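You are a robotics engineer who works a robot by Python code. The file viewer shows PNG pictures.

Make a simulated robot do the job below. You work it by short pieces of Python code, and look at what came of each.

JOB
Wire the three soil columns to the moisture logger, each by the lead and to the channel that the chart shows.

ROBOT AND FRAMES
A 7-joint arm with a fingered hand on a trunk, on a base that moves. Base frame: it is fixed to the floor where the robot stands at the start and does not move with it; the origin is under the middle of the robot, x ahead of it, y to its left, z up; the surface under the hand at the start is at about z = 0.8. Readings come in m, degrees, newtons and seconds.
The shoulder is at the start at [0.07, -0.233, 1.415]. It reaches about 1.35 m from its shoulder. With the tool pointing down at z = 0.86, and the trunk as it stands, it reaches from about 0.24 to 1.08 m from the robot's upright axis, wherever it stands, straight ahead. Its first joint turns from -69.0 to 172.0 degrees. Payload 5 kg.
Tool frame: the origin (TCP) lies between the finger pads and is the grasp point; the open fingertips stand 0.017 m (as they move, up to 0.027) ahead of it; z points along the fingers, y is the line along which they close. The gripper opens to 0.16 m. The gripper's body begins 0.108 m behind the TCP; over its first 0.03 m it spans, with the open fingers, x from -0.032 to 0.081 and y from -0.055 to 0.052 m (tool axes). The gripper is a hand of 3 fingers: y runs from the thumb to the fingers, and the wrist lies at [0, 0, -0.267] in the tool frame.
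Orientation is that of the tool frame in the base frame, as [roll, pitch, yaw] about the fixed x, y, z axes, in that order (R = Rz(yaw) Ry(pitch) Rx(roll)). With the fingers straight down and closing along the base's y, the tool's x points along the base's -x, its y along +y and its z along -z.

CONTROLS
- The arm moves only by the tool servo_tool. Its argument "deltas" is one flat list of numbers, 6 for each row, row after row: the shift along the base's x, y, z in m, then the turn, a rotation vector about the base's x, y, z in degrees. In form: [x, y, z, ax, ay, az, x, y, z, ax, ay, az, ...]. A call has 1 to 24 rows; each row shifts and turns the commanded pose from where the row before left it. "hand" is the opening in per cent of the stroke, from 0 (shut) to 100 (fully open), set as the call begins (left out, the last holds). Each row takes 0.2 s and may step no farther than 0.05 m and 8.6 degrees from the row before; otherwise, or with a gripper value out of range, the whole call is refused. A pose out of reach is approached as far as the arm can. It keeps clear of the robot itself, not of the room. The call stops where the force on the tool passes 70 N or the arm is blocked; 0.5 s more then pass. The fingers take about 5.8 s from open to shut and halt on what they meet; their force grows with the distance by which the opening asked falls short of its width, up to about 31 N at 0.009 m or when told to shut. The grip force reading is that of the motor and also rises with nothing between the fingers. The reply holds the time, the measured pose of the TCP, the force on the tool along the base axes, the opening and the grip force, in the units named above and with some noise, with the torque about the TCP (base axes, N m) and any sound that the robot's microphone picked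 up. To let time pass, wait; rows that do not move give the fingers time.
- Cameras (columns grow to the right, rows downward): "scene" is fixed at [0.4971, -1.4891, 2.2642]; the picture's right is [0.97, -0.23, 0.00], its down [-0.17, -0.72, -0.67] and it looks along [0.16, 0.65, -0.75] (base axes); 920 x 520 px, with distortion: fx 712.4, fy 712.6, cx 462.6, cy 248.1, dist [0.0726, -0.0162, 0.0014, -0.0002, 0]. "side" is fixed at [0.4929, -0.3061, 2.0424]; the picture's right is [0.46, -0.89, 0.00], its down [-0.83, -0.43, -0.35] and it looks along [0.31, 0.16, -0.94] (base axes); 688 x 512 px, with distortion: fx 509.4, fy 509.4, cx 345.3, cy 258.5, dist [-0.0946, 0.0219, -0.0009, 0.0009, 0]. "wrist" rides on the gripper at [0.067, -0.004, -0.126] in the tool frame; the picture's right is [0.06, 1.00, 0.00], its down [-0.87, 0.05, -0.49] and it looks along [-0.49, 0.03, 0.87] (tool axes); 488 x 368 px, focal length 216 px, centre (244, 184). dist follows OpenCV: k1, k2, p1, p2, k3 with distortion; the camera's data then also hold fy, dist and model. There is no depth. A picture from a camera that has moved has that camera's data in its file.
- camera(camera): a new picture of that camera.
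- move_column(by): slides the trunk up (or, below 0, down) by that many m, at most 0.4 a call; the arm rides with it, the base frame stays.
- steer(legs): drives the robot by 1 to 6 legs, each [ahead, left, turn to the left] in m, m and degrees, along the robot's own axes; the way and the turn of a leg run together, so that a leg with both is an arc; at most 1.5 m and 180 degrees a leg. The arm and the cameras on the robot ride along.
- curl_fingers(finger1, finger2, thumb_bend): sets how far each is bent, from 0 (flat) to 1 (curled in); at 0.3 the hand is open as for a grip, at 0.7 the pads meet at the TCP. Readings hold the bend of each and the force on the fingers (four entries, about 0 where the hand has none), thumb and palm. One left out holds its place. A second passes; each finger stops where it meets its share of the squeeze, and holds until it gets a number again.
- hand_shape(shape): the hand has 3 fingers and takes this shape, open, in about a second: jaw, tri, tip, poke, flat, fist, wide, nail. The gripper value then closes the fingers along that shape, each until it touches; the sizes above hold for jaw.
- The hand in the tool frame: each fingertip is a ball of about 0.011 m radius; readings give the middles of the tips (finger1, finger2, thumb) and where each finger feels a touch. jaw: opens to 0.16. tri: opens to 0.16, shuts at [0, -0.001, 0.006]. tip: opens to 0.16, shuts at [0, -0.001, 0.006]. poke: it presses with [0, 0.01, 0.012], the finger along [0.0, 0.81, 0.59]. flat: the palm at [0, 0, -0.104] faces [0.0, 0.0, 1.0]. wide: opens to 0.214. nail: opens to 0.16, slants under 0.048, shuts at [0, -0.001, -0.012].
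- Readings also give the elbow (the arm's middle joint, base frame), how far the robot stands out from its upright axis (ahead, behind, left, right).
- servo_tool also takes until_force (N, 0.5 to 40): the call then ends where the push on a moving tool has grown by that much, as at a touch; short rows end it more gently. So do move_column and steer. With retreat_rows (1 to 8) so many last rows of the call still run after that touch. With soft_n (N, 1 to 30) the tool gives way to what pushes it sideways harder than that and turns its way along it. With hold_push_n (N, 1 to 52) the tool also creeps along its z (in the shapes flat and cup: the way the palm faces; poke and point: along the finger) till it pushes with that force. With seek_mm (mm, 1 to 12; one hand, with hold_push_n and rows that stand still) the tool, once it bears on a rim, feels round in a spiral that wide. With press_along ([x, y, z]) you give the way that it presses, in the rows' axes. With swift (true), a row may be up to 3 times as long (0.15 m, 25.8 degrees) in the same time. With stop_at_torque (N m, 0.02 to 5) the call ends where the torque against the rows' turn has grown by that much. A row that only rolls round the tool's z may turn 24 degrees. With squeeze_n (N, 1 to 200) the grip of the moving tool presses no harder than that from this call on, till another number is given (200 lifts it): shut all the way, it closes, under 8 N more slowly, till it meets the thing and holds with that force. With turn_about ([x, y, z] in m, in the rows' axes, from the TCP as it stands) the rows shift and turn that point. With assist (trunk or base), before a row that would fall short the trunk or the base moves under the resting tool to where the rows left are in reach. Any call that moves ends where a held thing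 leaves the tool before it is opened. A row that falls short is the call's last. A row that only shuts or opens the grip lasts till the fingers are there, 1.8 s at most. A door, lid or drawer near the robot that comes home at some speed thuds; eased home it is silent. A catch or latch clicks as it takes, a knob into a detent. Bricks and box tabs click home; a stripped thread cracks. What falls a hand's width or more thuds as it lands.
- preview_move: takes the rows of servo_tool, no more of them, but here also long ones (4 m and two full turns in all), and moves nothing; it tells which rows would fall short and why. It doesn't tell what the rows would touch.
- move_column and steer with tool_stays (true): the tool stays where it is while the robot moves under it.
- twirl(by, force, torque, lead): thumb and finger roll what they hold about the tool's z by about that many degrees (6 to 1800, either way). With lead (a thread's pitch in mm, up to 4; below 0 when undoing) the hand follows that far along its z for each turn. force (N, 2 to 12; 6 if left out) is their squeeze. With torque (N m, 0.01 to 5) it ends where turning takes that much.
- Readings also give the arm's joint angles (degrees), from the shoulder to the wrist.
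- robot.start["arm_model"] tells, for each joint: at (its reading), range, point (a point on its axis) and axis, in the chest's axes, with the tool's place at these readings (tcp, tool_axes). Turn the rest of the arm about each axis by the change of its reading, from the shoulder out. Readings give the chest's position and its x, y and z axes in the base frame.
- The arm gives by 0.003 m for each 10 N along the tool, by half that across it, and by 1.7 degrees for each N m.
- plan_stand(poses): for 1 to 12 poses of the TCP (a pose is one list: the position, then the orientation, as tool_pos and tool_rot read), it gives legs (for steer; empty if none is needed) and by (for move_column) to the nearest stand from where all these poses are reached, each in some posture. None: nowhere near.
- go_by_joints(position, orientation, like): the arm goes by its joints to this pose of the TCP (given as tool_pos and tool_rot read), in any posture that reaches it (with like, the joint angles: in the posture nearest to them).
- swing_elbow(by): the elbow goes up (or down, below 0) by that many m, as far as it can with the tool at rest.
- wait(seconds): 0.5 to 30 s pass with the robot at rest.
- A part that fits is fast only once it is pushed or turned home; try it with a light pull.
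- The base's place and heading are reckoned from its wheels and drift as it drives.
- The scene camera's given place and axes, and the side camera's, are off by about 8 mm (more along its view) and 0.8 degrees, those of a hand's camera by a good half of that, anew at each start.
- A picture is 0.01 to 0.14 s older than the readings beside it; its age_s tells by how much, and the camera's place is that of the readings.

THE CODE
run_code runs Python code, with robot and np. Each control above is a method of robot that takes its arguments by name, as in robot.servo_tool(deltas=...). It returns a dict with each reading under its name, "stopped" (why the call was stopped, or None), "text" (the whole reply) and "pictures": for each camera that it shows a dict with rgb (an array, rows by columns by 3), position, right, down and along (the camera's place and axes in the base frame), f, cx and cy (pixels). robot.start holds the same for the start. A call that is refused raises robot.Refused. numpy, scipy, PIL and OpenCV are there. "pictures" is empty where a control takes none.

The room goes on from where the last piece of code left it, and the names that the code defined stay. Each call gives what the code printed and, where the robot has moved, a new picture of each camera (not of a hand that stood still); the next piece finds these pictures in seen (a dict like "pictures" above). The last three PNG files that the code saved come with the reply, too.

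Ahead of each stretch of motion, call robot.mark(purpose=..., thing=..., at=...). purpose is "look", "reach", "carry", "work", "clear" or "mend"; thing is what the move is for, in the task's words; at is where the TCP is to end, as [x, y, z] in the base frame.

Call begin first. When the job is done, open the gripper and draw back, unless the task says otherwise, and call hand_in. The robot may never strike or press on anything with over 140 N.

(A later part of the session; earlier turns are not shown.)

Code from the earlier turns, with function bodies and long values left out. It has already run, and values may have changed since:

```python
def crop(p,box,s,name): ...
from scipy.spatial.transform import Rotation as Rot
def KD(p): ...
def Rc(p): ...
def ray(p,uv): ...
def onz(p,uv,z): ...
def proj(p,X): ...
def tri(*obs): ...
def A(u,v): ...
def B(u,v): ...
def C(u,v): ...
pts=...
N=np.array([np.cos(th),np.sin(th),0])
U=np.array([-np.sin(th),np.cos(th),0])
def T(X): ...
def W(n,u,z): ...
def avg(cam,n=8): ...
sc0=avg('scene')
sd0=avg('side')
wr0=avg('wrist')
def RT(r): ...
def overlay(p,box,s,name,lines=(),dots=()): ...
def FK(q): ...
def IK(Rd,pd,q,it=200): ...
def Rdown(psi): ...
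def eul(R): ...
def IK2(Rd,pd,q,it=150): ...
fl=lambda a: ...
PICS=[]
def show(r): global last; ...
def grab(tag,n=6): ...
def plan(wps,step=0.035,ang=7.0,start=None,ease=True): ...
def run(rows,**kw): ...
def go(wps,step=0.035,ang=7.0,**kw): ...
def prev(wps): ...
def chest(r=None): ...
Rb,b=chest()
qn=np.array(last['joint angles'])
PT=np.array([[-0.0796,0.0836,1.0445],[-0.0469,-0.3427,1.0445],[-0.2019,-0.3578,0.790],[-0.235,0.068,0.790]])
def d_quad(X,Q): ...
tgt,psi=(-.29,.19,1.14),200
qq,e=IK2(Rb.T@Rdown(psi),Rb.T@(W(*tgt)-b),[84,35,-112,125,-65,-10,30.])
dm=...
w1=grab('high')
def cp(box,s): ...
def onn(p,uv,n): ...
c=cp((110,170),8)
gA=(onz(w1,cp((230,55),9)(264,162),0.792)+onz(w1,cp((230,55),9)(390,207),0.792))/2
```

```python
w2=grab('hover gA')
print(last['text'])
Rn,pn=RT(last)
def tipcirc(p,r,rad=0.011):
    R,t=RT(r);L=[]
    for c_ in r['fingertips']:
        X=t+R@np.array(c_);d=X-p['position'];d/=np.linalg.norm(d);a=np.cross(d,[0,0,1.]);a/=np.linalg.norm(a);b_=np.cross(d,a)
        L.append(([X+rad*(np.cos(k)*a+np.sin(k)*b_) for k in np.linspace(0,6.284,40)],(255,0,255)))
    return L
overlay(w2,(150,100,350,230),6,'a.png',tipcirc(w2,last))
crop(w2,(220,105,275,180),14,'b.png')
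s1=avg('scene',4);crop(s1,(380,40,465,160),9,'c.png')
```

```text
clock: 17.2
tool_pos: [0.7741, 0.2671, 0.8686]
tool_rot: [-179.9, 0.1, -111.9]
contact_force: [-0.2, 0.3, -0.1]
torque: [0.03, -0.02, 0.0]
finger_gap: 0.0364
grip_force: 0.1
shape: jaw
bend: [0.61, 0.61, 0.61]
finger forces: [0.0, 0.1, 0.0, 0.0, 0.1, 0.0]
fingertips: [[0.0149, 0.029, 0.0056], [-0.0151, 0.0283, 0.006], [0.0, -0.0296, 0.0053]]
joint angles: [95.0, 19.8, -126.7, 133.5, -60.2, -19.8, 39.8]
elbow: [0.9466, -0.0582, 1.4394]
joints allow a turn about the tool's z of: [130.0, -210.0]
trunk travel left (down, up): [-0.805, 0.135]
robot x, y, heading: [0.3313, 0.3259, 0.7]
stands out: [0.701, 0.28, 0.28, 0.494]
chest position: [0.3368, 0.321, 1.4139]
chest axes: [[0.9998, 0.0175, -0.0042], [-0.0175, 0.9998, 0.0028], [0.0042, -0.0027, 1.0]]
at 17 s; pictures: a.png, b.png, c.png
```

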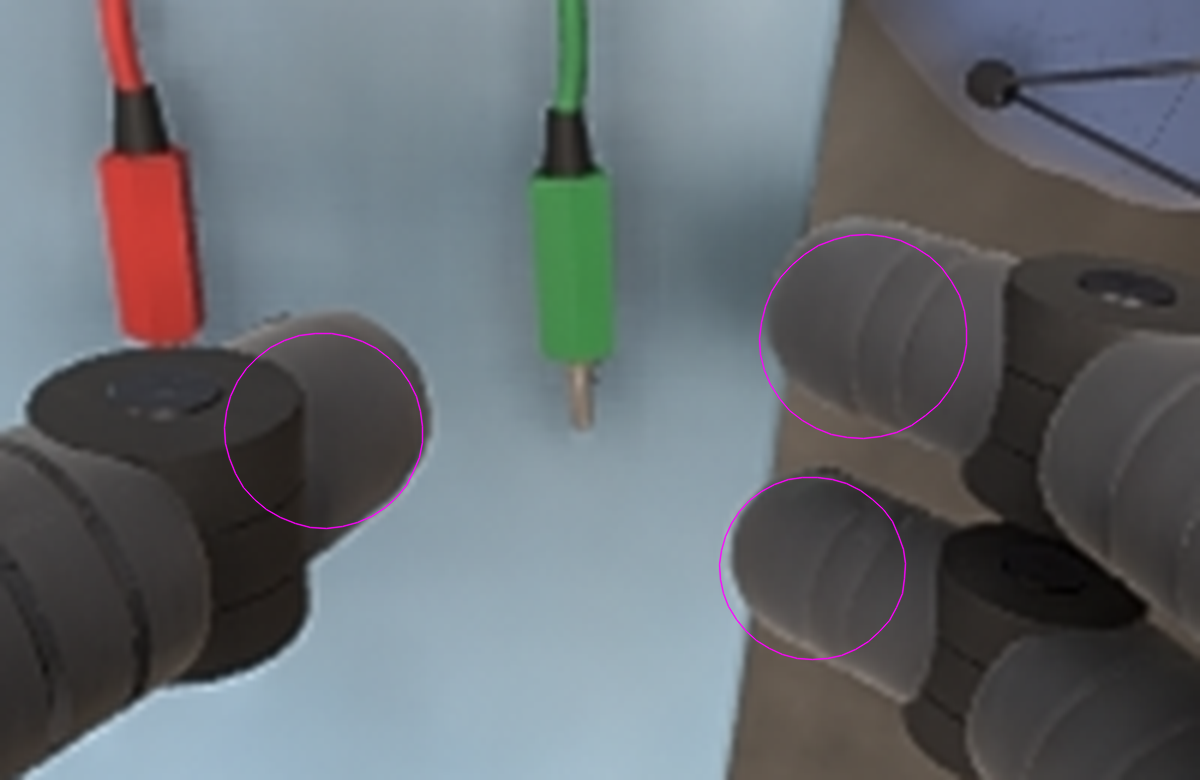

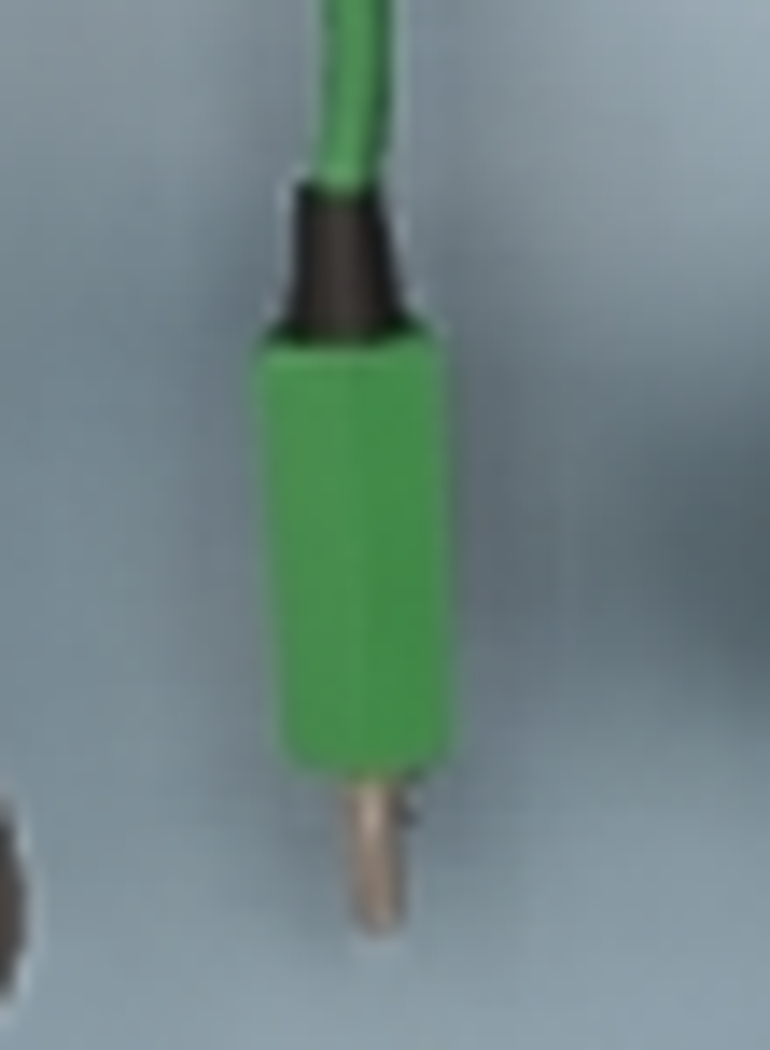

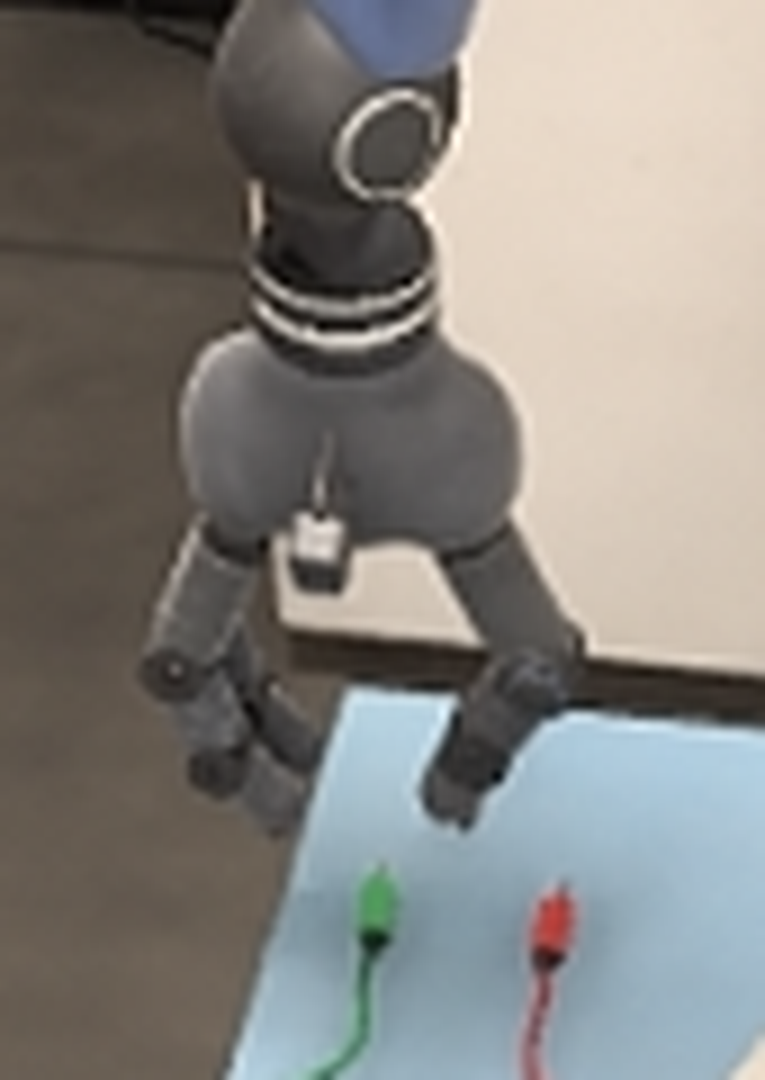

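```python
def avg(cam,n=8):
    rs=[robot.camera(camera=cam) for i in range(n)];ps=[x['pictures'][cam] for x in rs]
    p=dict(ps[-1]); p['rgb']=np.clip(np.mean([q['rgb'].astype(float) for q in ps],0)+.5,0,255).astype(np.uint8)
    for k in ('position','right','down','along'): p[k]=np.mean([q[k] for q in ps],0)
    p['sd']=(np.std([q['position'] for q in ps],0),np.std([q['along'] for q in ps],0));p['keys']=list(rs[-1].keys())
    return p
t=avg('wrist',6);print(t['sd'],t['keys'],t['f'])
for p in PICS+[dict(wr0,read=robot.start)]:
    R,t_=RT(p['read']);print(R.T@(p['position']-t_),(R.T@Rc(p)).T.ravel())
crop(PICS[0],(150,0,488,230),4,'a.png')
crop(w1,(0,0,350,368),3.4,'b.png')
crop(w2,(100,0,350,260),4,'c.png')
```

```text
(array([0., 0., 0.]), array([0., 0., 0.])) ['stopped', 'text', 'taken', 'pictures'] 215.5
[ 0.0653 -0.0044 -0.1257] [ 0.0614  0.9981 -0.0011 -0.8683  0.0529 -0.4933 -0.4923  0.0313  0.8698]
[ 0.0657 -0.0043 -0.1277] [ 0.0637  0.998   0.0006 -0.8685  0.0558 -0.4924 -0.4915  0.0308  0.8702]
[ 0.0661 -0.0066 -0.1261] [ 0.0639  0.998  -0.0017 -0.8683  0.0548 -0.4929 -0.4918  0.0329  0.8701]
[ 0.0653 -0.004  -0.1268] [ 0.0635  0.998   0.0009 -0.8702  0.0558 -0.4895 -0.4885  0.0303  0.872 ]
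at 17 s; pictures: a.png, b.png, c.png
```

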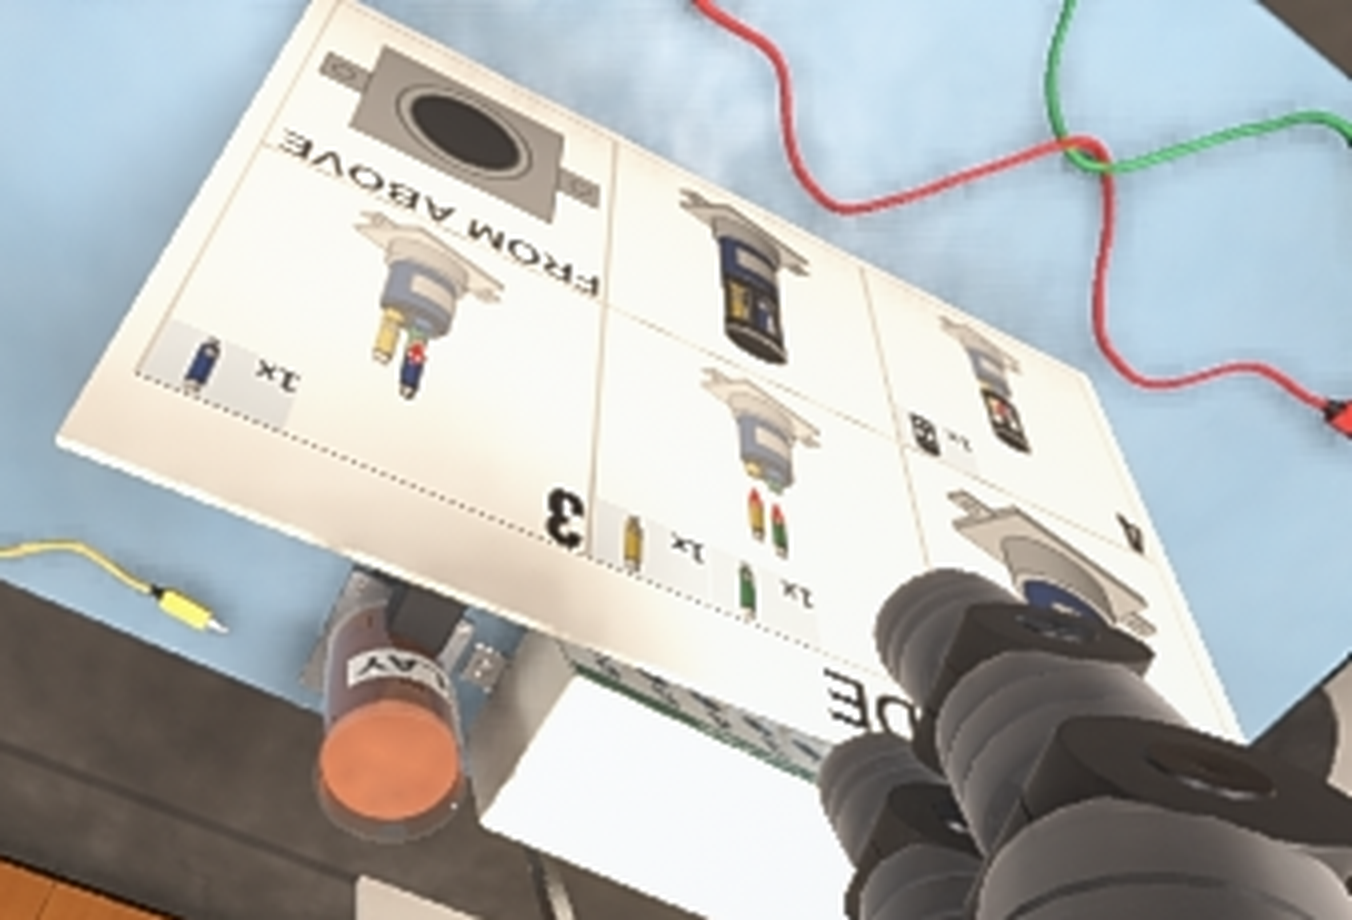

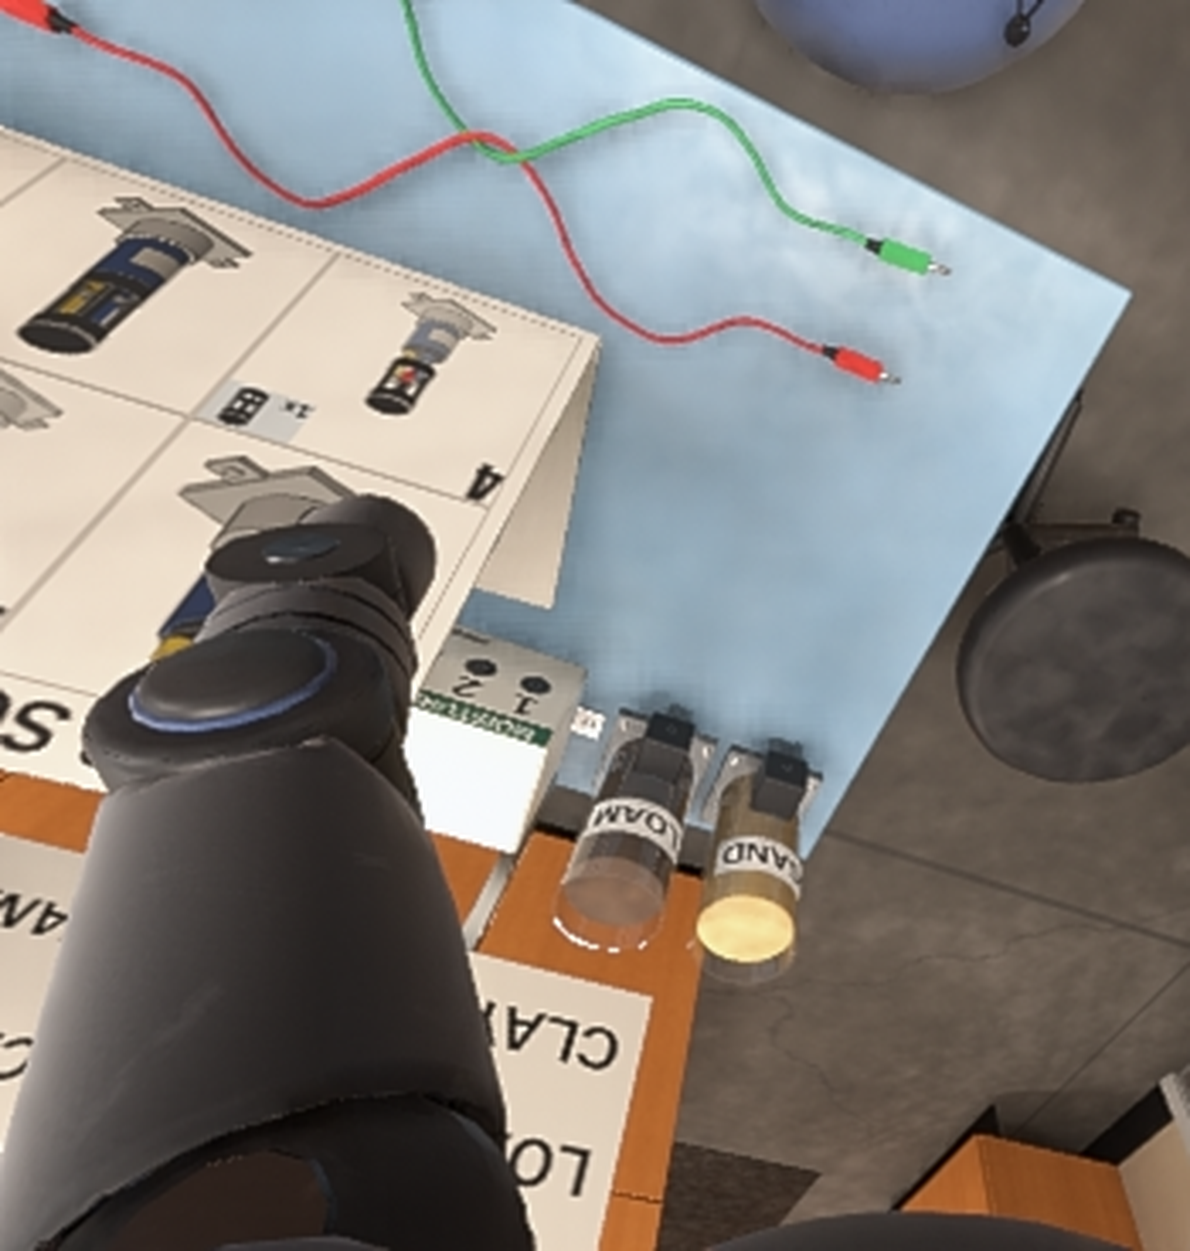

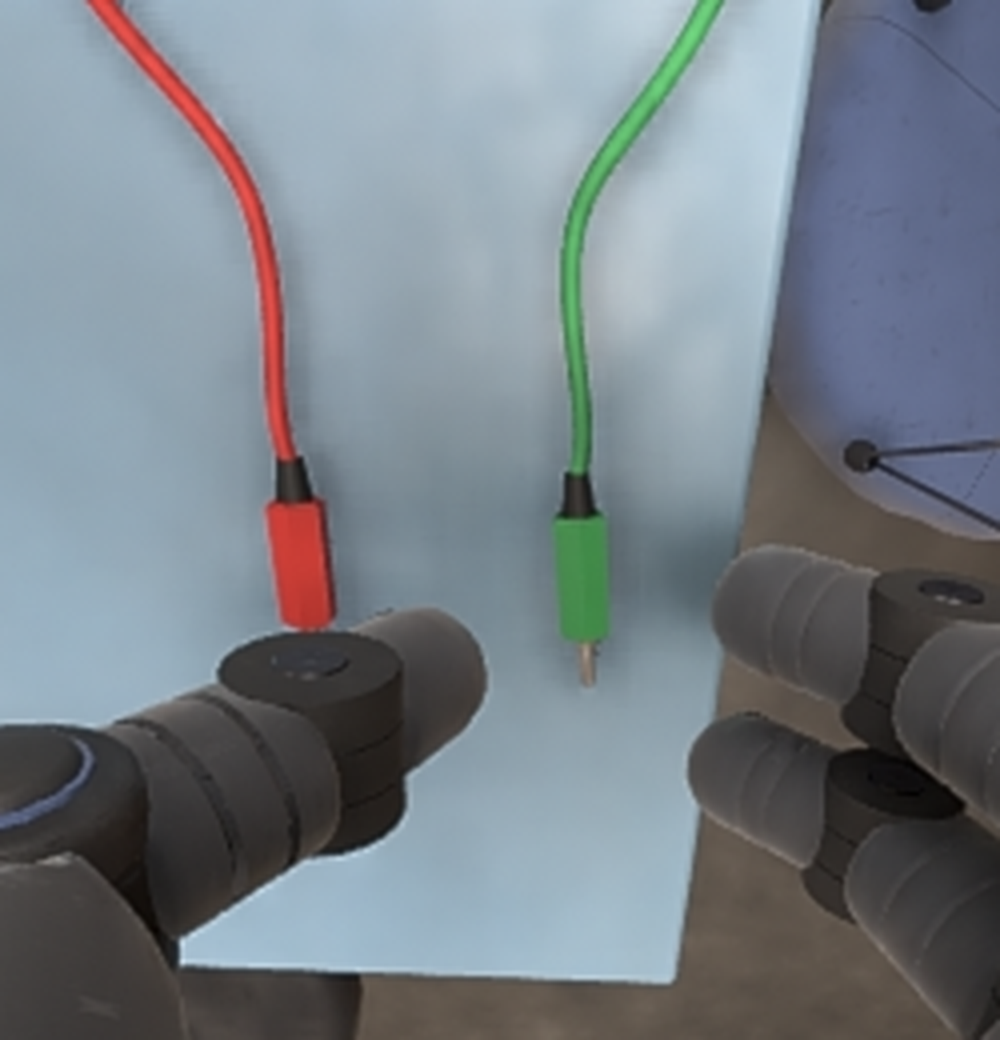

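```python
from scipy.optimize import least_squares
CAMS={'sc':sc0,'sd':sd0,'w0':PICS[0],'w1':w1,'w2':w2}
OBS=[]
def add(cam,conv,d,sig=0.6):
    for k,uv in d.items(): OBS.append((cam,k,np.array(conv(*uv)),sig))
idn=lambda u,v:(u,v)
for k,(a,b_) in pts.items(): add('sc',idn,{k:a});add('sd',idn,{k:b_})
add('sd',cp((245,275),20),{'xg':(362,340),'xr':(505,482)});add('sd',C,{'pc2':(735,325),'pc1':(928,483),'circ':(965,658),'gboot':(222,272),'rboot':(303,208)})
add('sc',B,{'circ':(276,878),'xg':(166,633),'xr':(166,657),'base LB':(528,600)})
add('w0',cp((150,0),4),{'poster TR':(57,438),'poster BL':(1088,372),'logger FR':(580,673),'logger BR':(481,823),'yellowA':(186,611),'claytop':(389,760),'rboot':(1325,408),'xr':(1061,144),'xg':(1108,166),'pc1':(605,300),'pc2':(900,440),'circ':(464,130)})
add('w1',cp((0,0),3.4),{'tablecorner':(1131,294),'poster BL':(601,338),'pc2':(189,419),'xr':(466,137),'xg':(520,157),'logger FL':(545,748),'logger BL':(514,853),'sandtop':(746,929),'loamtop':(612,891),'base LB':(551,608)})
add('w1',cp((230,55),9),{'gboot':(224,150),'greenA':(327,185),'gtip':(447,224),'rboot':(110,433),'redA':(204,471)})
add('w2',cp((100,0),4),{'tablecorner':(676,983),'gboot':(578,474),'gtip':(588,687),'greenA':(582,577),'rboot':(289,458),'redA':(301,563)})
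MP=np.array([0.0660,-0.0043,-0.1265]);MR=Rot.from_matrix(np.array([[0.0631,0.998,-0.0003],[-0.8688,0.0548,-0.492],[-0.491,0.0313,0.8705]]).T).as_matrix()
c=cp((150,100),6)
TIPOBS=[(np.array([0,-0.0296,0.0053]),c(325,418)),(np.array([0.015,0.0287,0.0058]),c(872,319)),(np.array([-0.015,0.0287,0.0058]),c(825,561))]
def corr(p,d):
    q=dict(p);R=Rot.from_matrix(Rc(p)).as_matrix();q['position']=np.array(p['position'])+R@d[:3]
    R=R@Rot.from_rotvec(d[3:]).as_matrix();q['right'],q['down'],q['along']=R.T;return q
toolcam0=dict(position=MP,right=MR[:,0],down=MR[:,1],along=MR[:,2],f=215.5,cx=244.,cy=184.)
def BA(verbose=True,extra=None):
    global DW,CC,LM
    names=sorted({o[1] for o in OBS if sum(x[1]==o[1] for x in OBS)>1});cams=list(CAMS)
    X0=np.array([tri(*[(CAMS[o[0]],o[2]) for o in OBS if o[1]==k])[0] for k in names])
    grp={c_:[o for o in OBS if o[0]==c_ and o[1] in names] for c_ in cams}
    idx={c_:[names.index(o[1]) for o in grp[c_]] for c_ in cams}
    def un(x):
        dw=x[:6];dc=x[6:6+6*len(cams)].reshape(-1,6);X=x[6+6*len(cams):].reshape(-1,3)
        return dw,dc,X,{c_:corr(CAMS[c_],dc[i]+(dw if c_[0]=='w' else 0)) for i,c_ in enumerate(cams)}
    def f(x):
        dw,dc,X,cc=un(x);r=[dw/np.r_[[.004]*3,[.008]*3]]
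        for i,c_ in enumerate(cams):
            r.append(dc[i]/(np.r_[[.0005]*3,[.0015]*3] if c_[0]=='w' else np.r_[[.015]*3,[.02]*3]))
            if grp[c_]: r.append(((proj(cc[c_],X[idx[c_]])-np.array([o[2] for o in grp[c_]]))/np.array([o[3] for o in grp[c_]])[:,None]).ravel())
        r.append((proj(corr(toolcam0,dw),np.array([t[0] for t in TIPOBS]))-np.array([t[1] for t in TIPOBS])).ravel()/1.0)
        if extra: r.append(extra(dict(zip(names,X))))
        return np.concatenate(r)
    s=least_squares(f,np.r_[np.zeros(6+6*len(cams)),X0.ravel()],x_scale=0.005,loss='soft_l1',f_scale=2)
    DW,dc,X,CC=un(s.x);LM=dict(zip(names,X))
    cov=np.sqrt(np.diag(np.linalg.inv(s.jac.T@s.jac)))
    print('dw',DW,'+-',cov[:6],'rms',np.sqrt(np.mean(s.fun**2)))
    if verbose:
        for i,k in enumerate(names):
            if verbose is True or any(v in k for v in verbose): print(k,T(LM[k]),cov[6+6*len(cams)+3*i:][:3],[(o[0],round(float(np.linalg.norm(proj(CC[o[0]],LM[k])[0]-o[2])),1)) for o in OBS if o[1]==k])
BA()
```

```text
dw [-0.0032  0.0015  0.0042  0.003   0.0034 -0.0038] +- [0.0006 0.0006 0.0016 0.0036 0.0028 0.0025] rms 0.580621818094883
base LB [-0.0439  0.0792  0.8023] [0.0019 0.0018 0.0031] [('sc', 0.1), ('w1', 0.0)]
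chartBR [ 0.1056 -0.1867  0.9688] [0.0024 0.002  0.004 ] [('sc', 0.3), ('sd', 0.3)]
chartTL [0.101  0.2342 1.2084] [0.0039 0.0037 0.0044] [('sc', 0.3), ('sd', 0.3)]
circ [-0.1752 -0.2764  0.8565] [0.0014 0.0013 0.0036] [('sd', 0.2), ('sc', 0.2), ('w0', 0.1)]
claytop [ 0.0636 -0.1905  0.932 ] [0.0024 0.0014 0.0039] [('sc', 0.6), ('sd', 1.3), ('w0', 0.3)]
gboot [-0.3422  0.1864  0.8032] [0.0009 0.0014 0.0053] [('sd', 0.1), ('w1', 0.1), ('w2', 0.1)]
greenA [-0.3447  0.2078  0.8081] [0.0009 0.0014 0.0037] [('sc', 0.4), ('sd', 0.4), ('w1', 0.4), ('w2', 0.3)]
gtip [-0.348   0.2355  0.8061] [0.001  0.0021 0.0048] [('w1', 0.5), ('w2', 0.3)]
loamtop [0.059  0.1877 0.9334] [0.0022 0.0016 0.003 ] [('sc', 0.8), ('sd', 1.5), ('w1', 0.3)]
logger BL [0.0924 0.1174 0.8974] [0.0021 0.0017 0.003 ] [('sc', 0.1), ('sd', 0.3), ('w1', 0.2)]
logger BR [ 0.0962 -0.1182  0.8941] [0.0025 0.0017 0.0041] [('sc', 0.5), ('sd', 0.5), ('w0', 0.2)]
logger FL [-0.0042  0.1155  0.8954] [0.0018 0.0015 0.0029] [('sc', 0.3), ('sd', 0.5), ('w1', 0.2)]
logger FR [-0.0023 -0.1186  0.8913] [0.0021 0.0018 0.0043] [('sc', 0.3), ('sd', 0.6), ('w0', 0.7)]
pc1 [-0.1436 -0.2082  0.934 ] [0.0012 0.0017 0.0061] [('sd', 0.3), ('w0', 0.2)]
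pc2 [-0.1551 -0.073   0.924 ] [0.0011 0.0012 0.0021] [('sd', 2.3), ('w0', 0.1), ('w1', 1.1)]
poster BL [-0.2351  0.0634  0.8039] [0.0012 0.0013 0.0025] [('sc', 0.9), ('sd', 0.6), ('w0', 0.8), ('w1', 0.6)]
poster BR [-0.1984 -0.3548  0.8038] [0.0021 0.0019 0.0045] [('sc', 0.4), ('sd', 0.4)]
poster TL [-0.0844  0.0766  1.0631] [0.0023 0.0028 0.004 ] [('sc', 0.2), ('sd', 0.1)]
poster TR [-0.0487 -0.3412  1.0595] [0.0013 0.0013 0.0032] [('sc', 0.1), ('sd', 0.5), ('w0', 0.2)]
rboot [-0.2805  0.1874  0.8024] [0.0011 0.001  0.0025] [('sd', 0.6), ('w0', 0.8), ('w1', 0.3), ('w2', 0.1)]
redA [-0.2825  0.2087  0.8076] [0.0012 0.0011 0.0031] [('sc', 0.3), ('sd', 0.4), ('w1', 0.2), ('w2', 0.2)]
redB [-0.2688 -0.2335  0.808 ] [0.0018 0.002  0.0045] [('sc', 0.1), ('sd', 0.1)]
sandtop [0.0587 0.2793 0.9329] [0.0024 0.0018 0.0032] [('sc', 0.1), ('sd', 0.2), ('w1', 0.1)]
tablecorner [-0.3816  0.3374  0.7989] [0.0011 0.0023 0.0032] [('sc', 0.5), ('sd', 0.2), ('w1', 0.4), ('w2', 0.4)]
xg [-0.3045  0.0006  0.8015] [0.0011 0.0012 0.0023] [('sd', 0.6), ('sc', 0.5), ('w0', 0.0), ('w1', 0.1)]
xr [-0.301  -0.0266  0.8025] [0.0011 0.0013 0.0023] [('sd', 0.5), ('sc', 0.4), ('w0', 0.5), ('w1', 0.7)]
yellowA [ 0.0906 -0.3075  0.8056] [0.0023 0.0017 0.004 ] [('sc', 0.4), ('sd', 0.1), ('w0', 0.3)]
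yellowB [ 0.0458 -0.7488  0.8022] [0.003  0.0032 0.0049] [('sc', 0.4), ('sd', 0.4)]
at 17 s; pictures: none, as the robot has not moved
```

```python
c=cp((220,105),14);cw=CC['w2']
g={k:onz(cw,c(*uv),0.806) for k,uv in {'boot':(338,183),'rear':(347,340),'front':(370,762),'tip':(380,937),'L':(266,550),'R':(447,550),'pl':(349,860),'pr':(403,860)}.items()}
for k,v in g.items(): print(k,T(v))
print('body',np.linalg.norm(g['front']-g['rear']),'pin',np.linalg.norm(g['tip']-g['front']),'boot',np.linalg.norm(g['boot']-g['rear']),'w',np.linalg.norm(g['L']-g['R']),np.linalg.norm(g['pl']-g['pr']))
ax=g['tip']-g['boot'];ax/=np.linalg.norm(ax);psi=np.degrees(np.arctan2(ax@U,ax@N))+180;print(psi)
gp=g['rear']+0.0065*ax
r=go([(np.r_[gp[:2],0.826],Rdown(psi))],step=0.015,hand=16)
r=go([(np.r_[gp[:2],0.812],Rdown(psi))],step=0.002,until_force=2.0)
w3=grab('at gA');print(last['fingertips'])
overlay(corr(w3,DW),(170,90,330,220),7,'a.png',tipcirc(corr(w3,DW),last))
```

```text
boot [-0.3418  0.1856  0.806 ]
rear [-0.343  0.195  0.806]
front [-0.3463  0.2229  0.806 ]
tip [-0.3479  0.2357  0.806 ]
L [-0.3387  0.2088  0.806 ]
R [-0.3503  0.208   0.806 ]
pl [-0.3454  0.2301  0.806 ]
pr [-0.349   0.2299  0.806 ]
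body 0.028128442528891382 pin 0.01292896186093912 boot 0.009499940529760633 w 0.011575186958155759 0.0036448165474401396
276.8683867937525
t 18.7 T [-0.3428  0.2022  0.8236] rot [179.8, -0.1, -104.6] F(n,u,z) [ 0.5 -1.  -0.3] gap 0.0258 grip 0.1 stop None
   q [88.7, 22.2, -126.0, 129.9, -61.3, -23.4, 27.6] ff [0.1, 0.0, 0.1, 0.1, 0.0, 0.0] {"joints allow a turn about the tool's z of": [140.0, -200.0]}
t 20.5 T [-0.3449  0.202   0.8189] rot [-179.9, 0.1, -104.6] F(n,u,z) [-0.6  0.5  1.2] gap 0.0257 grip 0.1 stop stopped in row 6: the force on the tool changed by as much as was asked; the commanded pose now lies on the row's line, as far along as the tool got
   q [88.1, 22.0, -126.2, 129.7, -61.3, -24.4, 27.8] ff [0.8, 0.2, 0.0, 0.0, 0.1, 0.0] {'touch': [[0.0168, 0.0213, 0.0193], None, None], "joints allow a turn about the tool's z of": [140.0, -200.0], 'stopped in row 6': "the force on the tool changed by as much as was asked; the commanded pose now lies on the row's line, as far along as the tool got"}
[[0.0149, 0.0223, 0.0059], [-0.0145, 0.0238, 0.0061], [0.0001, -0.0249, 0.0041]]
at 21 s; pictures: scene, wrist, side, a.png
```

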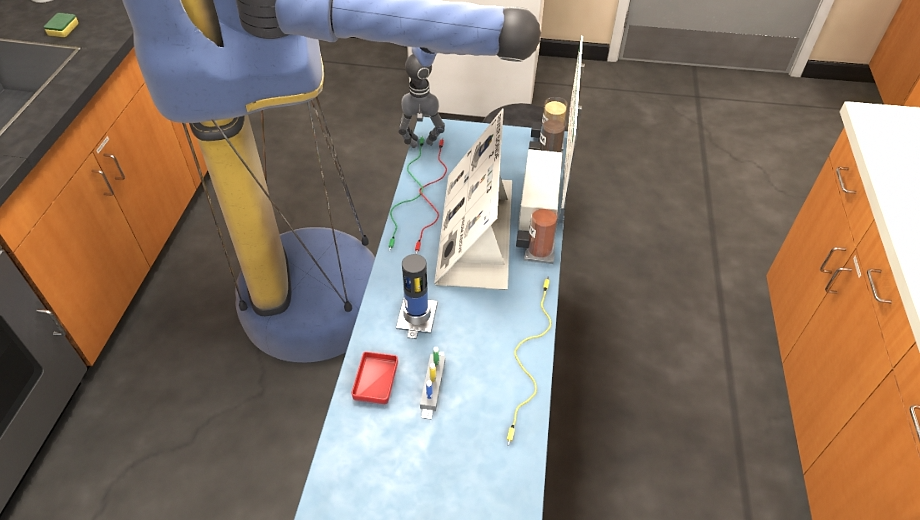

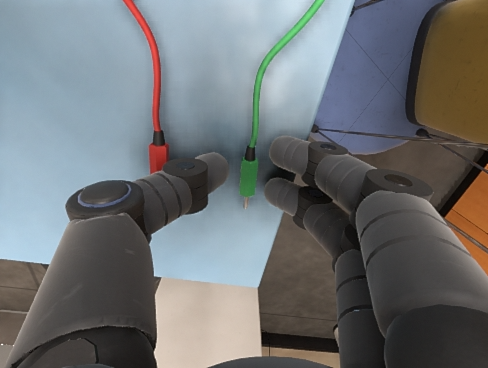

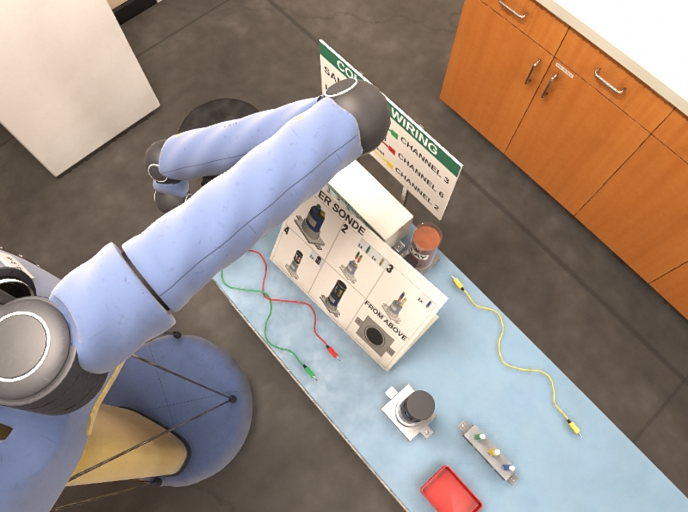

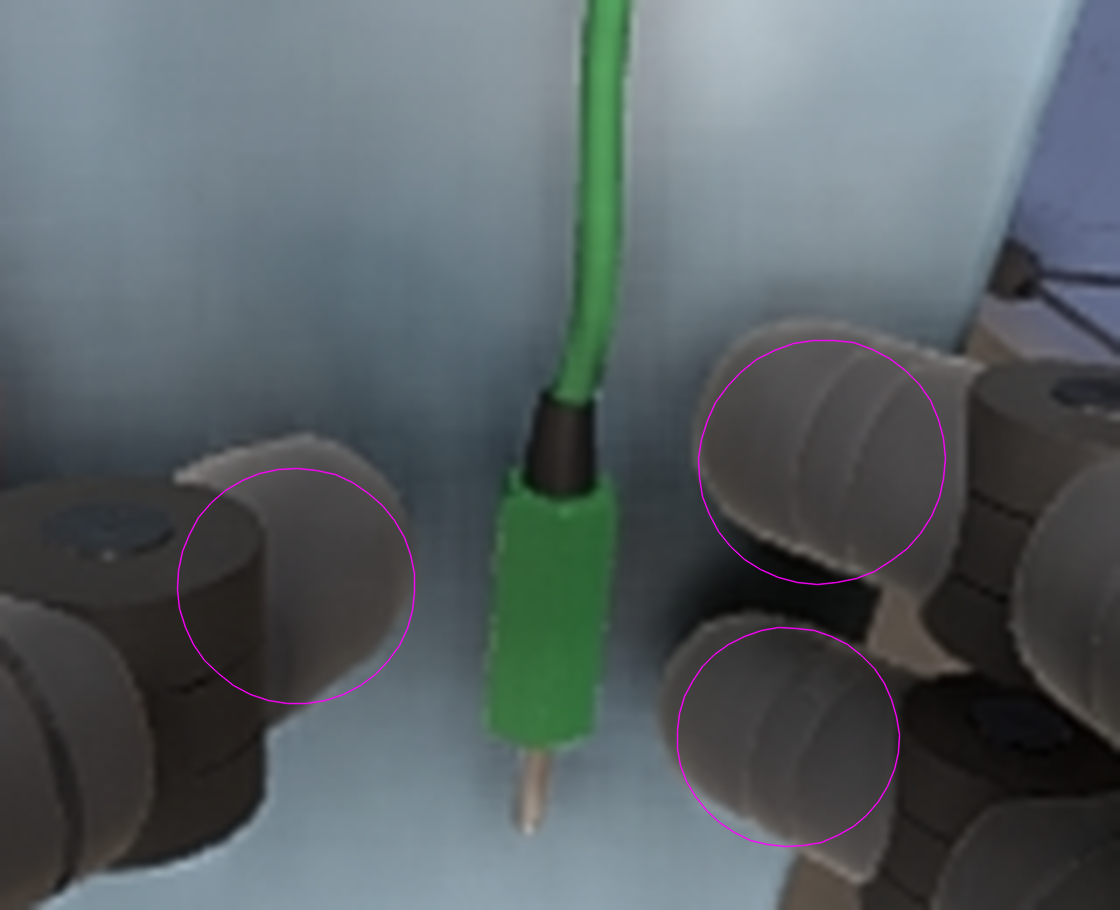

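```python
r=run(np.array([[0,0,0.0003,0,0,0]]+[[0]*6]*5),hand=0,squeeze_n=7)
r=show(robot.wait(seconds=1.0))
w4=grab('grip gA');print(last['fingertips'],last['bend'])
overlay(corr(w4,DW),(170,90,330,220),7,'a.png',tipcirc(corr(w4,DW),last))
```

```text
t 22.9 T [-0.3456  0.2015  0.8197] rot [-179.8, 0.2, -104.6] F(n,u,z) [ 0.2 -0.3  1.2] gap 0.0 grip 4.6 stop None
   q [88.2, 21.9, -126.1, 129.8, -61.3, -24.4, 27.8] ff [1.7, 3.6, 0.0, 0.0, 6.6, 0.0] {'mean force': [0.14, -0.04, 2.08], 'touch': [[0.0143, 0.0025, 0.012], [-0.0151, 0.0038, 0.0106], [-0.0002, -0.0045, 0.0098]], "joints allow a turn about the tool's z of": [140.0, -200.0]}
t 23.9 T [-0.3456  0.2015  0.8197] rot [-179.8, 0.1, -104.6] F(n,u,z) [ 0.  -0.1  2.5] gap 0.0 grip 4.8 stop None
   q [88.2, 21.9, -126.1, 129.8, -61.3, -24.4, 27.8] ff [1.7, 3.7, 0.0, 0.0, 6.6, 0.0] {'mean force': [0.27, -0.14, 2.19], 'touch': [[0.0145, 0.0036, 0.0119], [-0.0153, 0.0045, 0.0109], [-0.0007, -0.0052, 0.0101]]}
[[0.0152, 0.0104, 0.0068], [-0.015, 0.011, 0.0076], [0.0002, -0.0126, 0.0043]] [0.7, 0.69, 0.7]
at 24 s; pictures: scene, wrist, side, a.png
```

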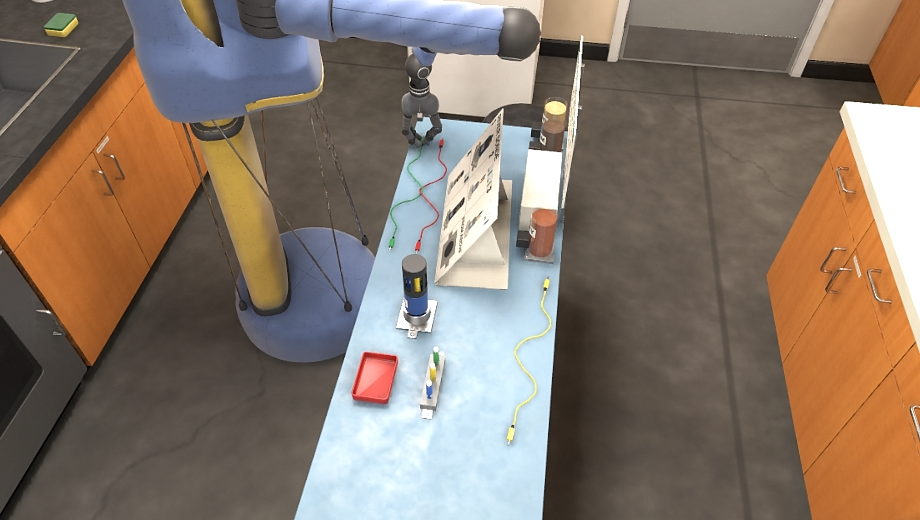

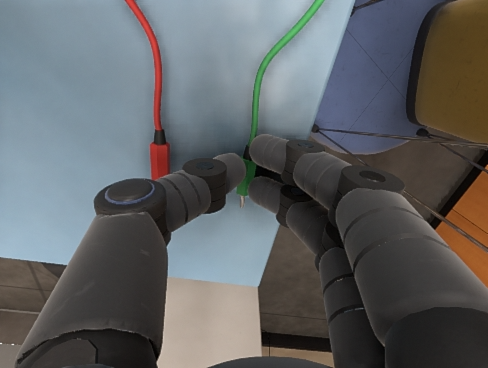

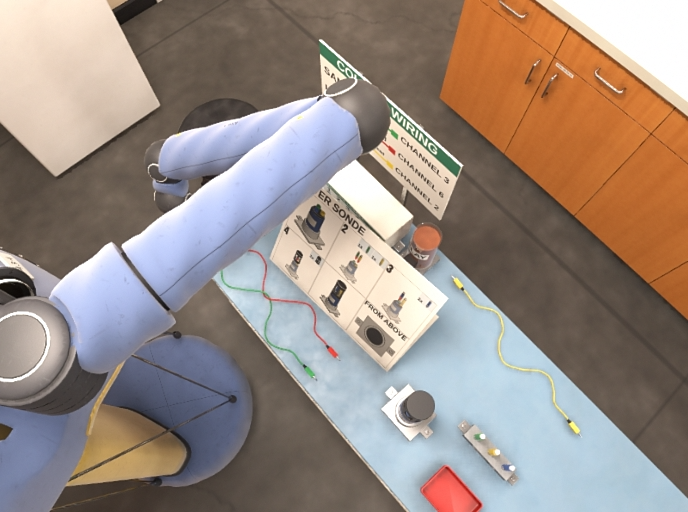

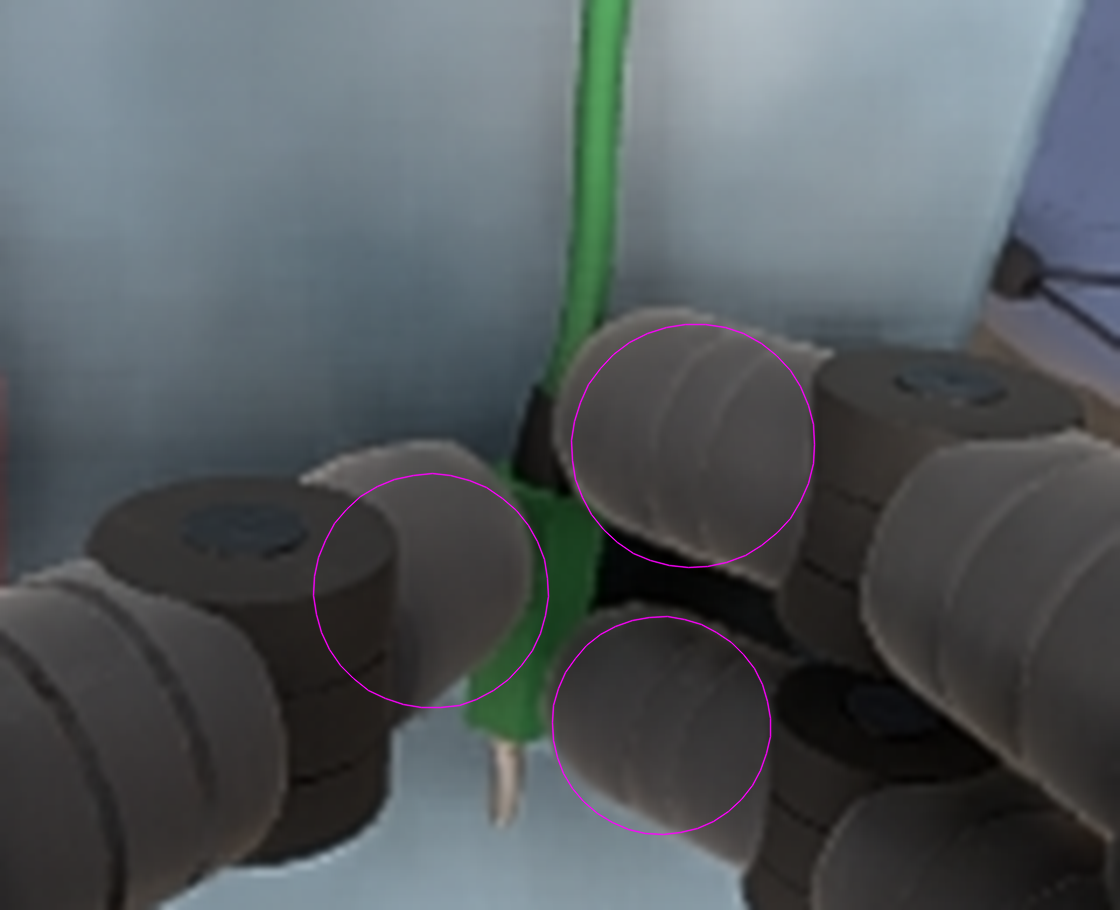

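```python
robot.mark(purpose='carry',thing='green lead',at=fl(W(-.04,.28,.85)))
R,p=RT(last)
r=run(np.array([[0,0,0.004,0,0,0]]+[[0,0,0.008,0,0,0]]*5))
w5=grab('lift gA');print(last['fingertips'],last['bend'])
overlay(corr(w5,DW),(170,90,330,220),7,'a.png',tipcirc(corr(w5,DW),last))
```

```text
t 25.5 T [-0.3457  0.2004  0.8626] rot [-179.8, 0.2, -104.6] F(n,u,z) [-0.9  0.2 -0.2] gap 0.0 grip 3.1 stop None
   q [91.6, 22.4, -124.0, 133.3, -63.6, -21.5, 31.1] ff [0.1, 0.0, 0.0, 0.0, 0.0, 0.0] {"joints allow a turn about the tool's z of": [140.0, -200.0]}
[[0.0146, 0.0059, 0.0066], [-0.0152, 0.006, 0.0064], [0.0002, -0.0078, 0.005]] [0.71, 0.71, 0.7]
at 28 s; pictures: scene, wrist, side, a.png
```

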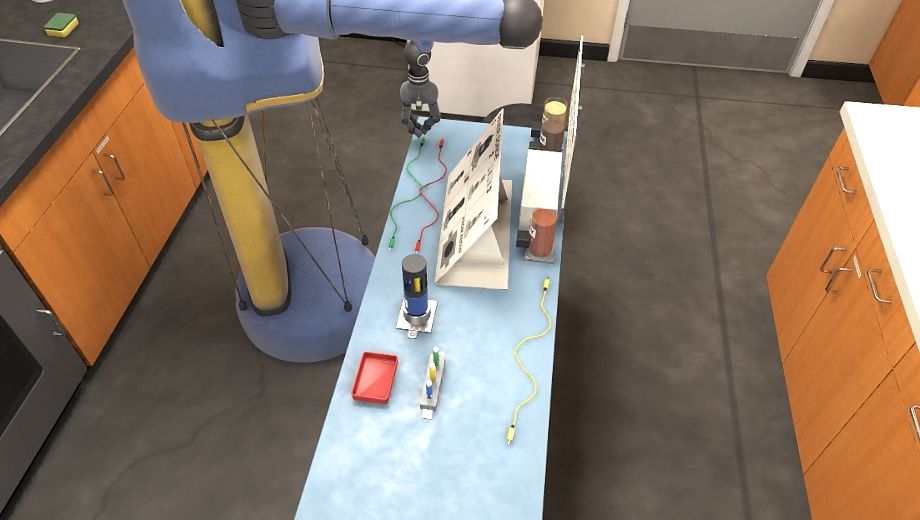

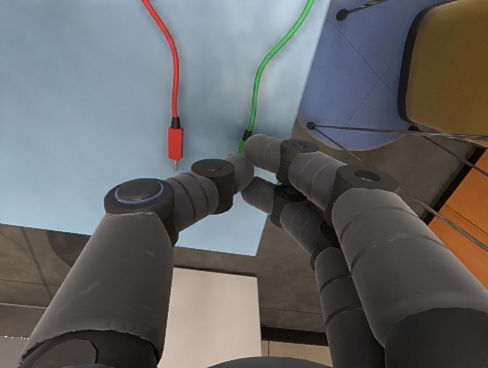

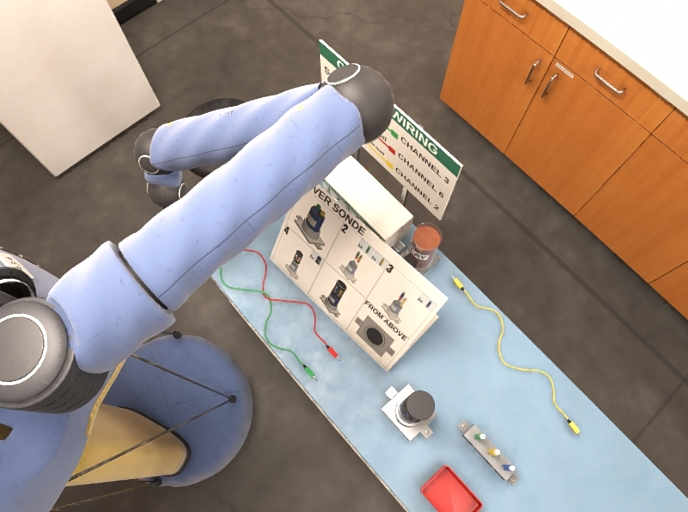

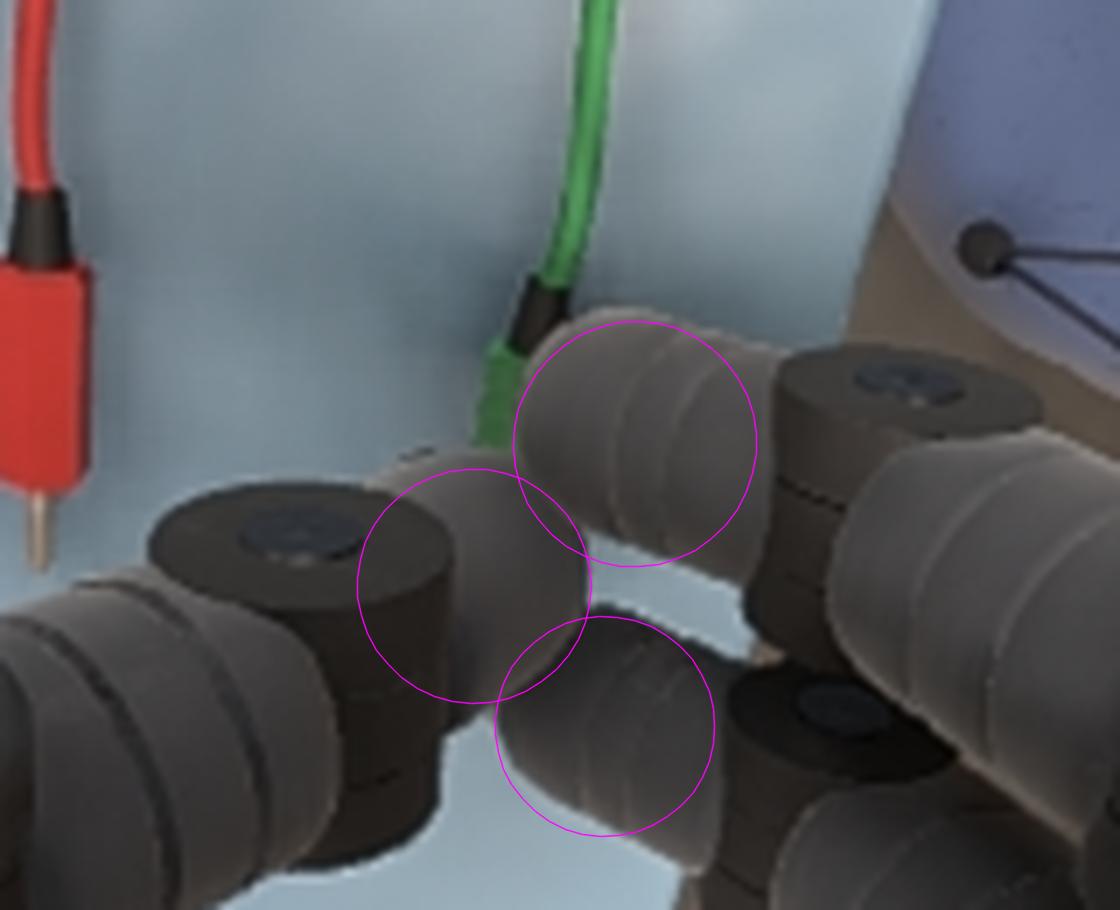

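```python
robot.mark(purpose='mend',thing='green lead',at=fl(np.r_[gp[:2],0.804]))
r=show(robot.hand_shape(shape='nail'))
r=run(np.zeros((3,6)),hand=15,squeeze_n=200)
print(r['text'])
w6=grab('nail hover')
overlay(corr(w6,DW),(170,90,330,220),7,'a.png',tipcirc(corr(w6,DW),last))
s1=avg('scene',4);crop(s1,(380,60,465,160),10,'c.png')
```

```text
t 29.7 T [-0.3457  0.2003  0.8624] rot [-179.8, 0.1, -104.6] F(n,u,z) [ 0.7  0.3 -0.1] gap 0.1593 grip 0.0 stop None
   q [91.6, 22.4, -124.0, 133.2, -63.6, -21.5, 31.1] ff [0.1, 0.0, 0.1, 0.0, 0.0, 0.1] {}
t 32.9 T [-0.3457  0.2003  0.8624] rot [-179.8, 0.1, -104.6] F(n,u,z) [ 0.6 -0.4 -0.7] gap 0.0242 grip 0.1 stop None
   q [91.6, 22.4, -124.0, 133.2, -63.6, -21.5, 31.1] ff [0.1, 0.0, 0.0, 0.1, 0.0, 0.1] {'mean force': [0.0, 0.02, 0.05], "joints allow a turn about the tool's z of": [140.0, -200.0]}
clock: 32.9
tool_pos: [0.7738, 0.2593, 0.8624]
tool_rot: [-179.8, 0.1, -104.6]
contact_force: [0.4, -0.6, -0.7]
mean force: [0.0, 0.02, 0.05]
torque: [-0.02, -0.01, -0.03]
finger_gap: 0.0242
grip_force: 0.1
shape: nail
bend: [0.7, 0.7, 0.55]
finger forces: [0.1, 0.0, 0.0, 0.1, 0.0, 0.1]
fingertips: [[0.0147, 0.0225, -0.0124], [-0.0154, 0.0225, -0.0118], [-0.0001, -0.0238, -0.0132]]
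joint angles: [91.6, 22.4, -124.0, 133.2, -63.6, -21.5, 31.1]
elbow: [0.9383, -0.084, 1.4105]
joints allow a turn about the tool's z of: [140.0, -200.0]
trunk travel left (down, up): [-0.807, 0.133]
robot x, y, heading: [0.3313, 0.3259, 0.7]
stands out: [0.696, 0.28, 0.28, 0.516]
chest position: [0.3365, 0.3217, 1.4166]
chest axes: [[0.9998, 0.0176, -0.0042], [-0.0175, 0.9998, 0.0029], [0.0043, -0.0028, 1.0]]
at 33 s; pictures: scene, wrist, side, a.png, c.png
```

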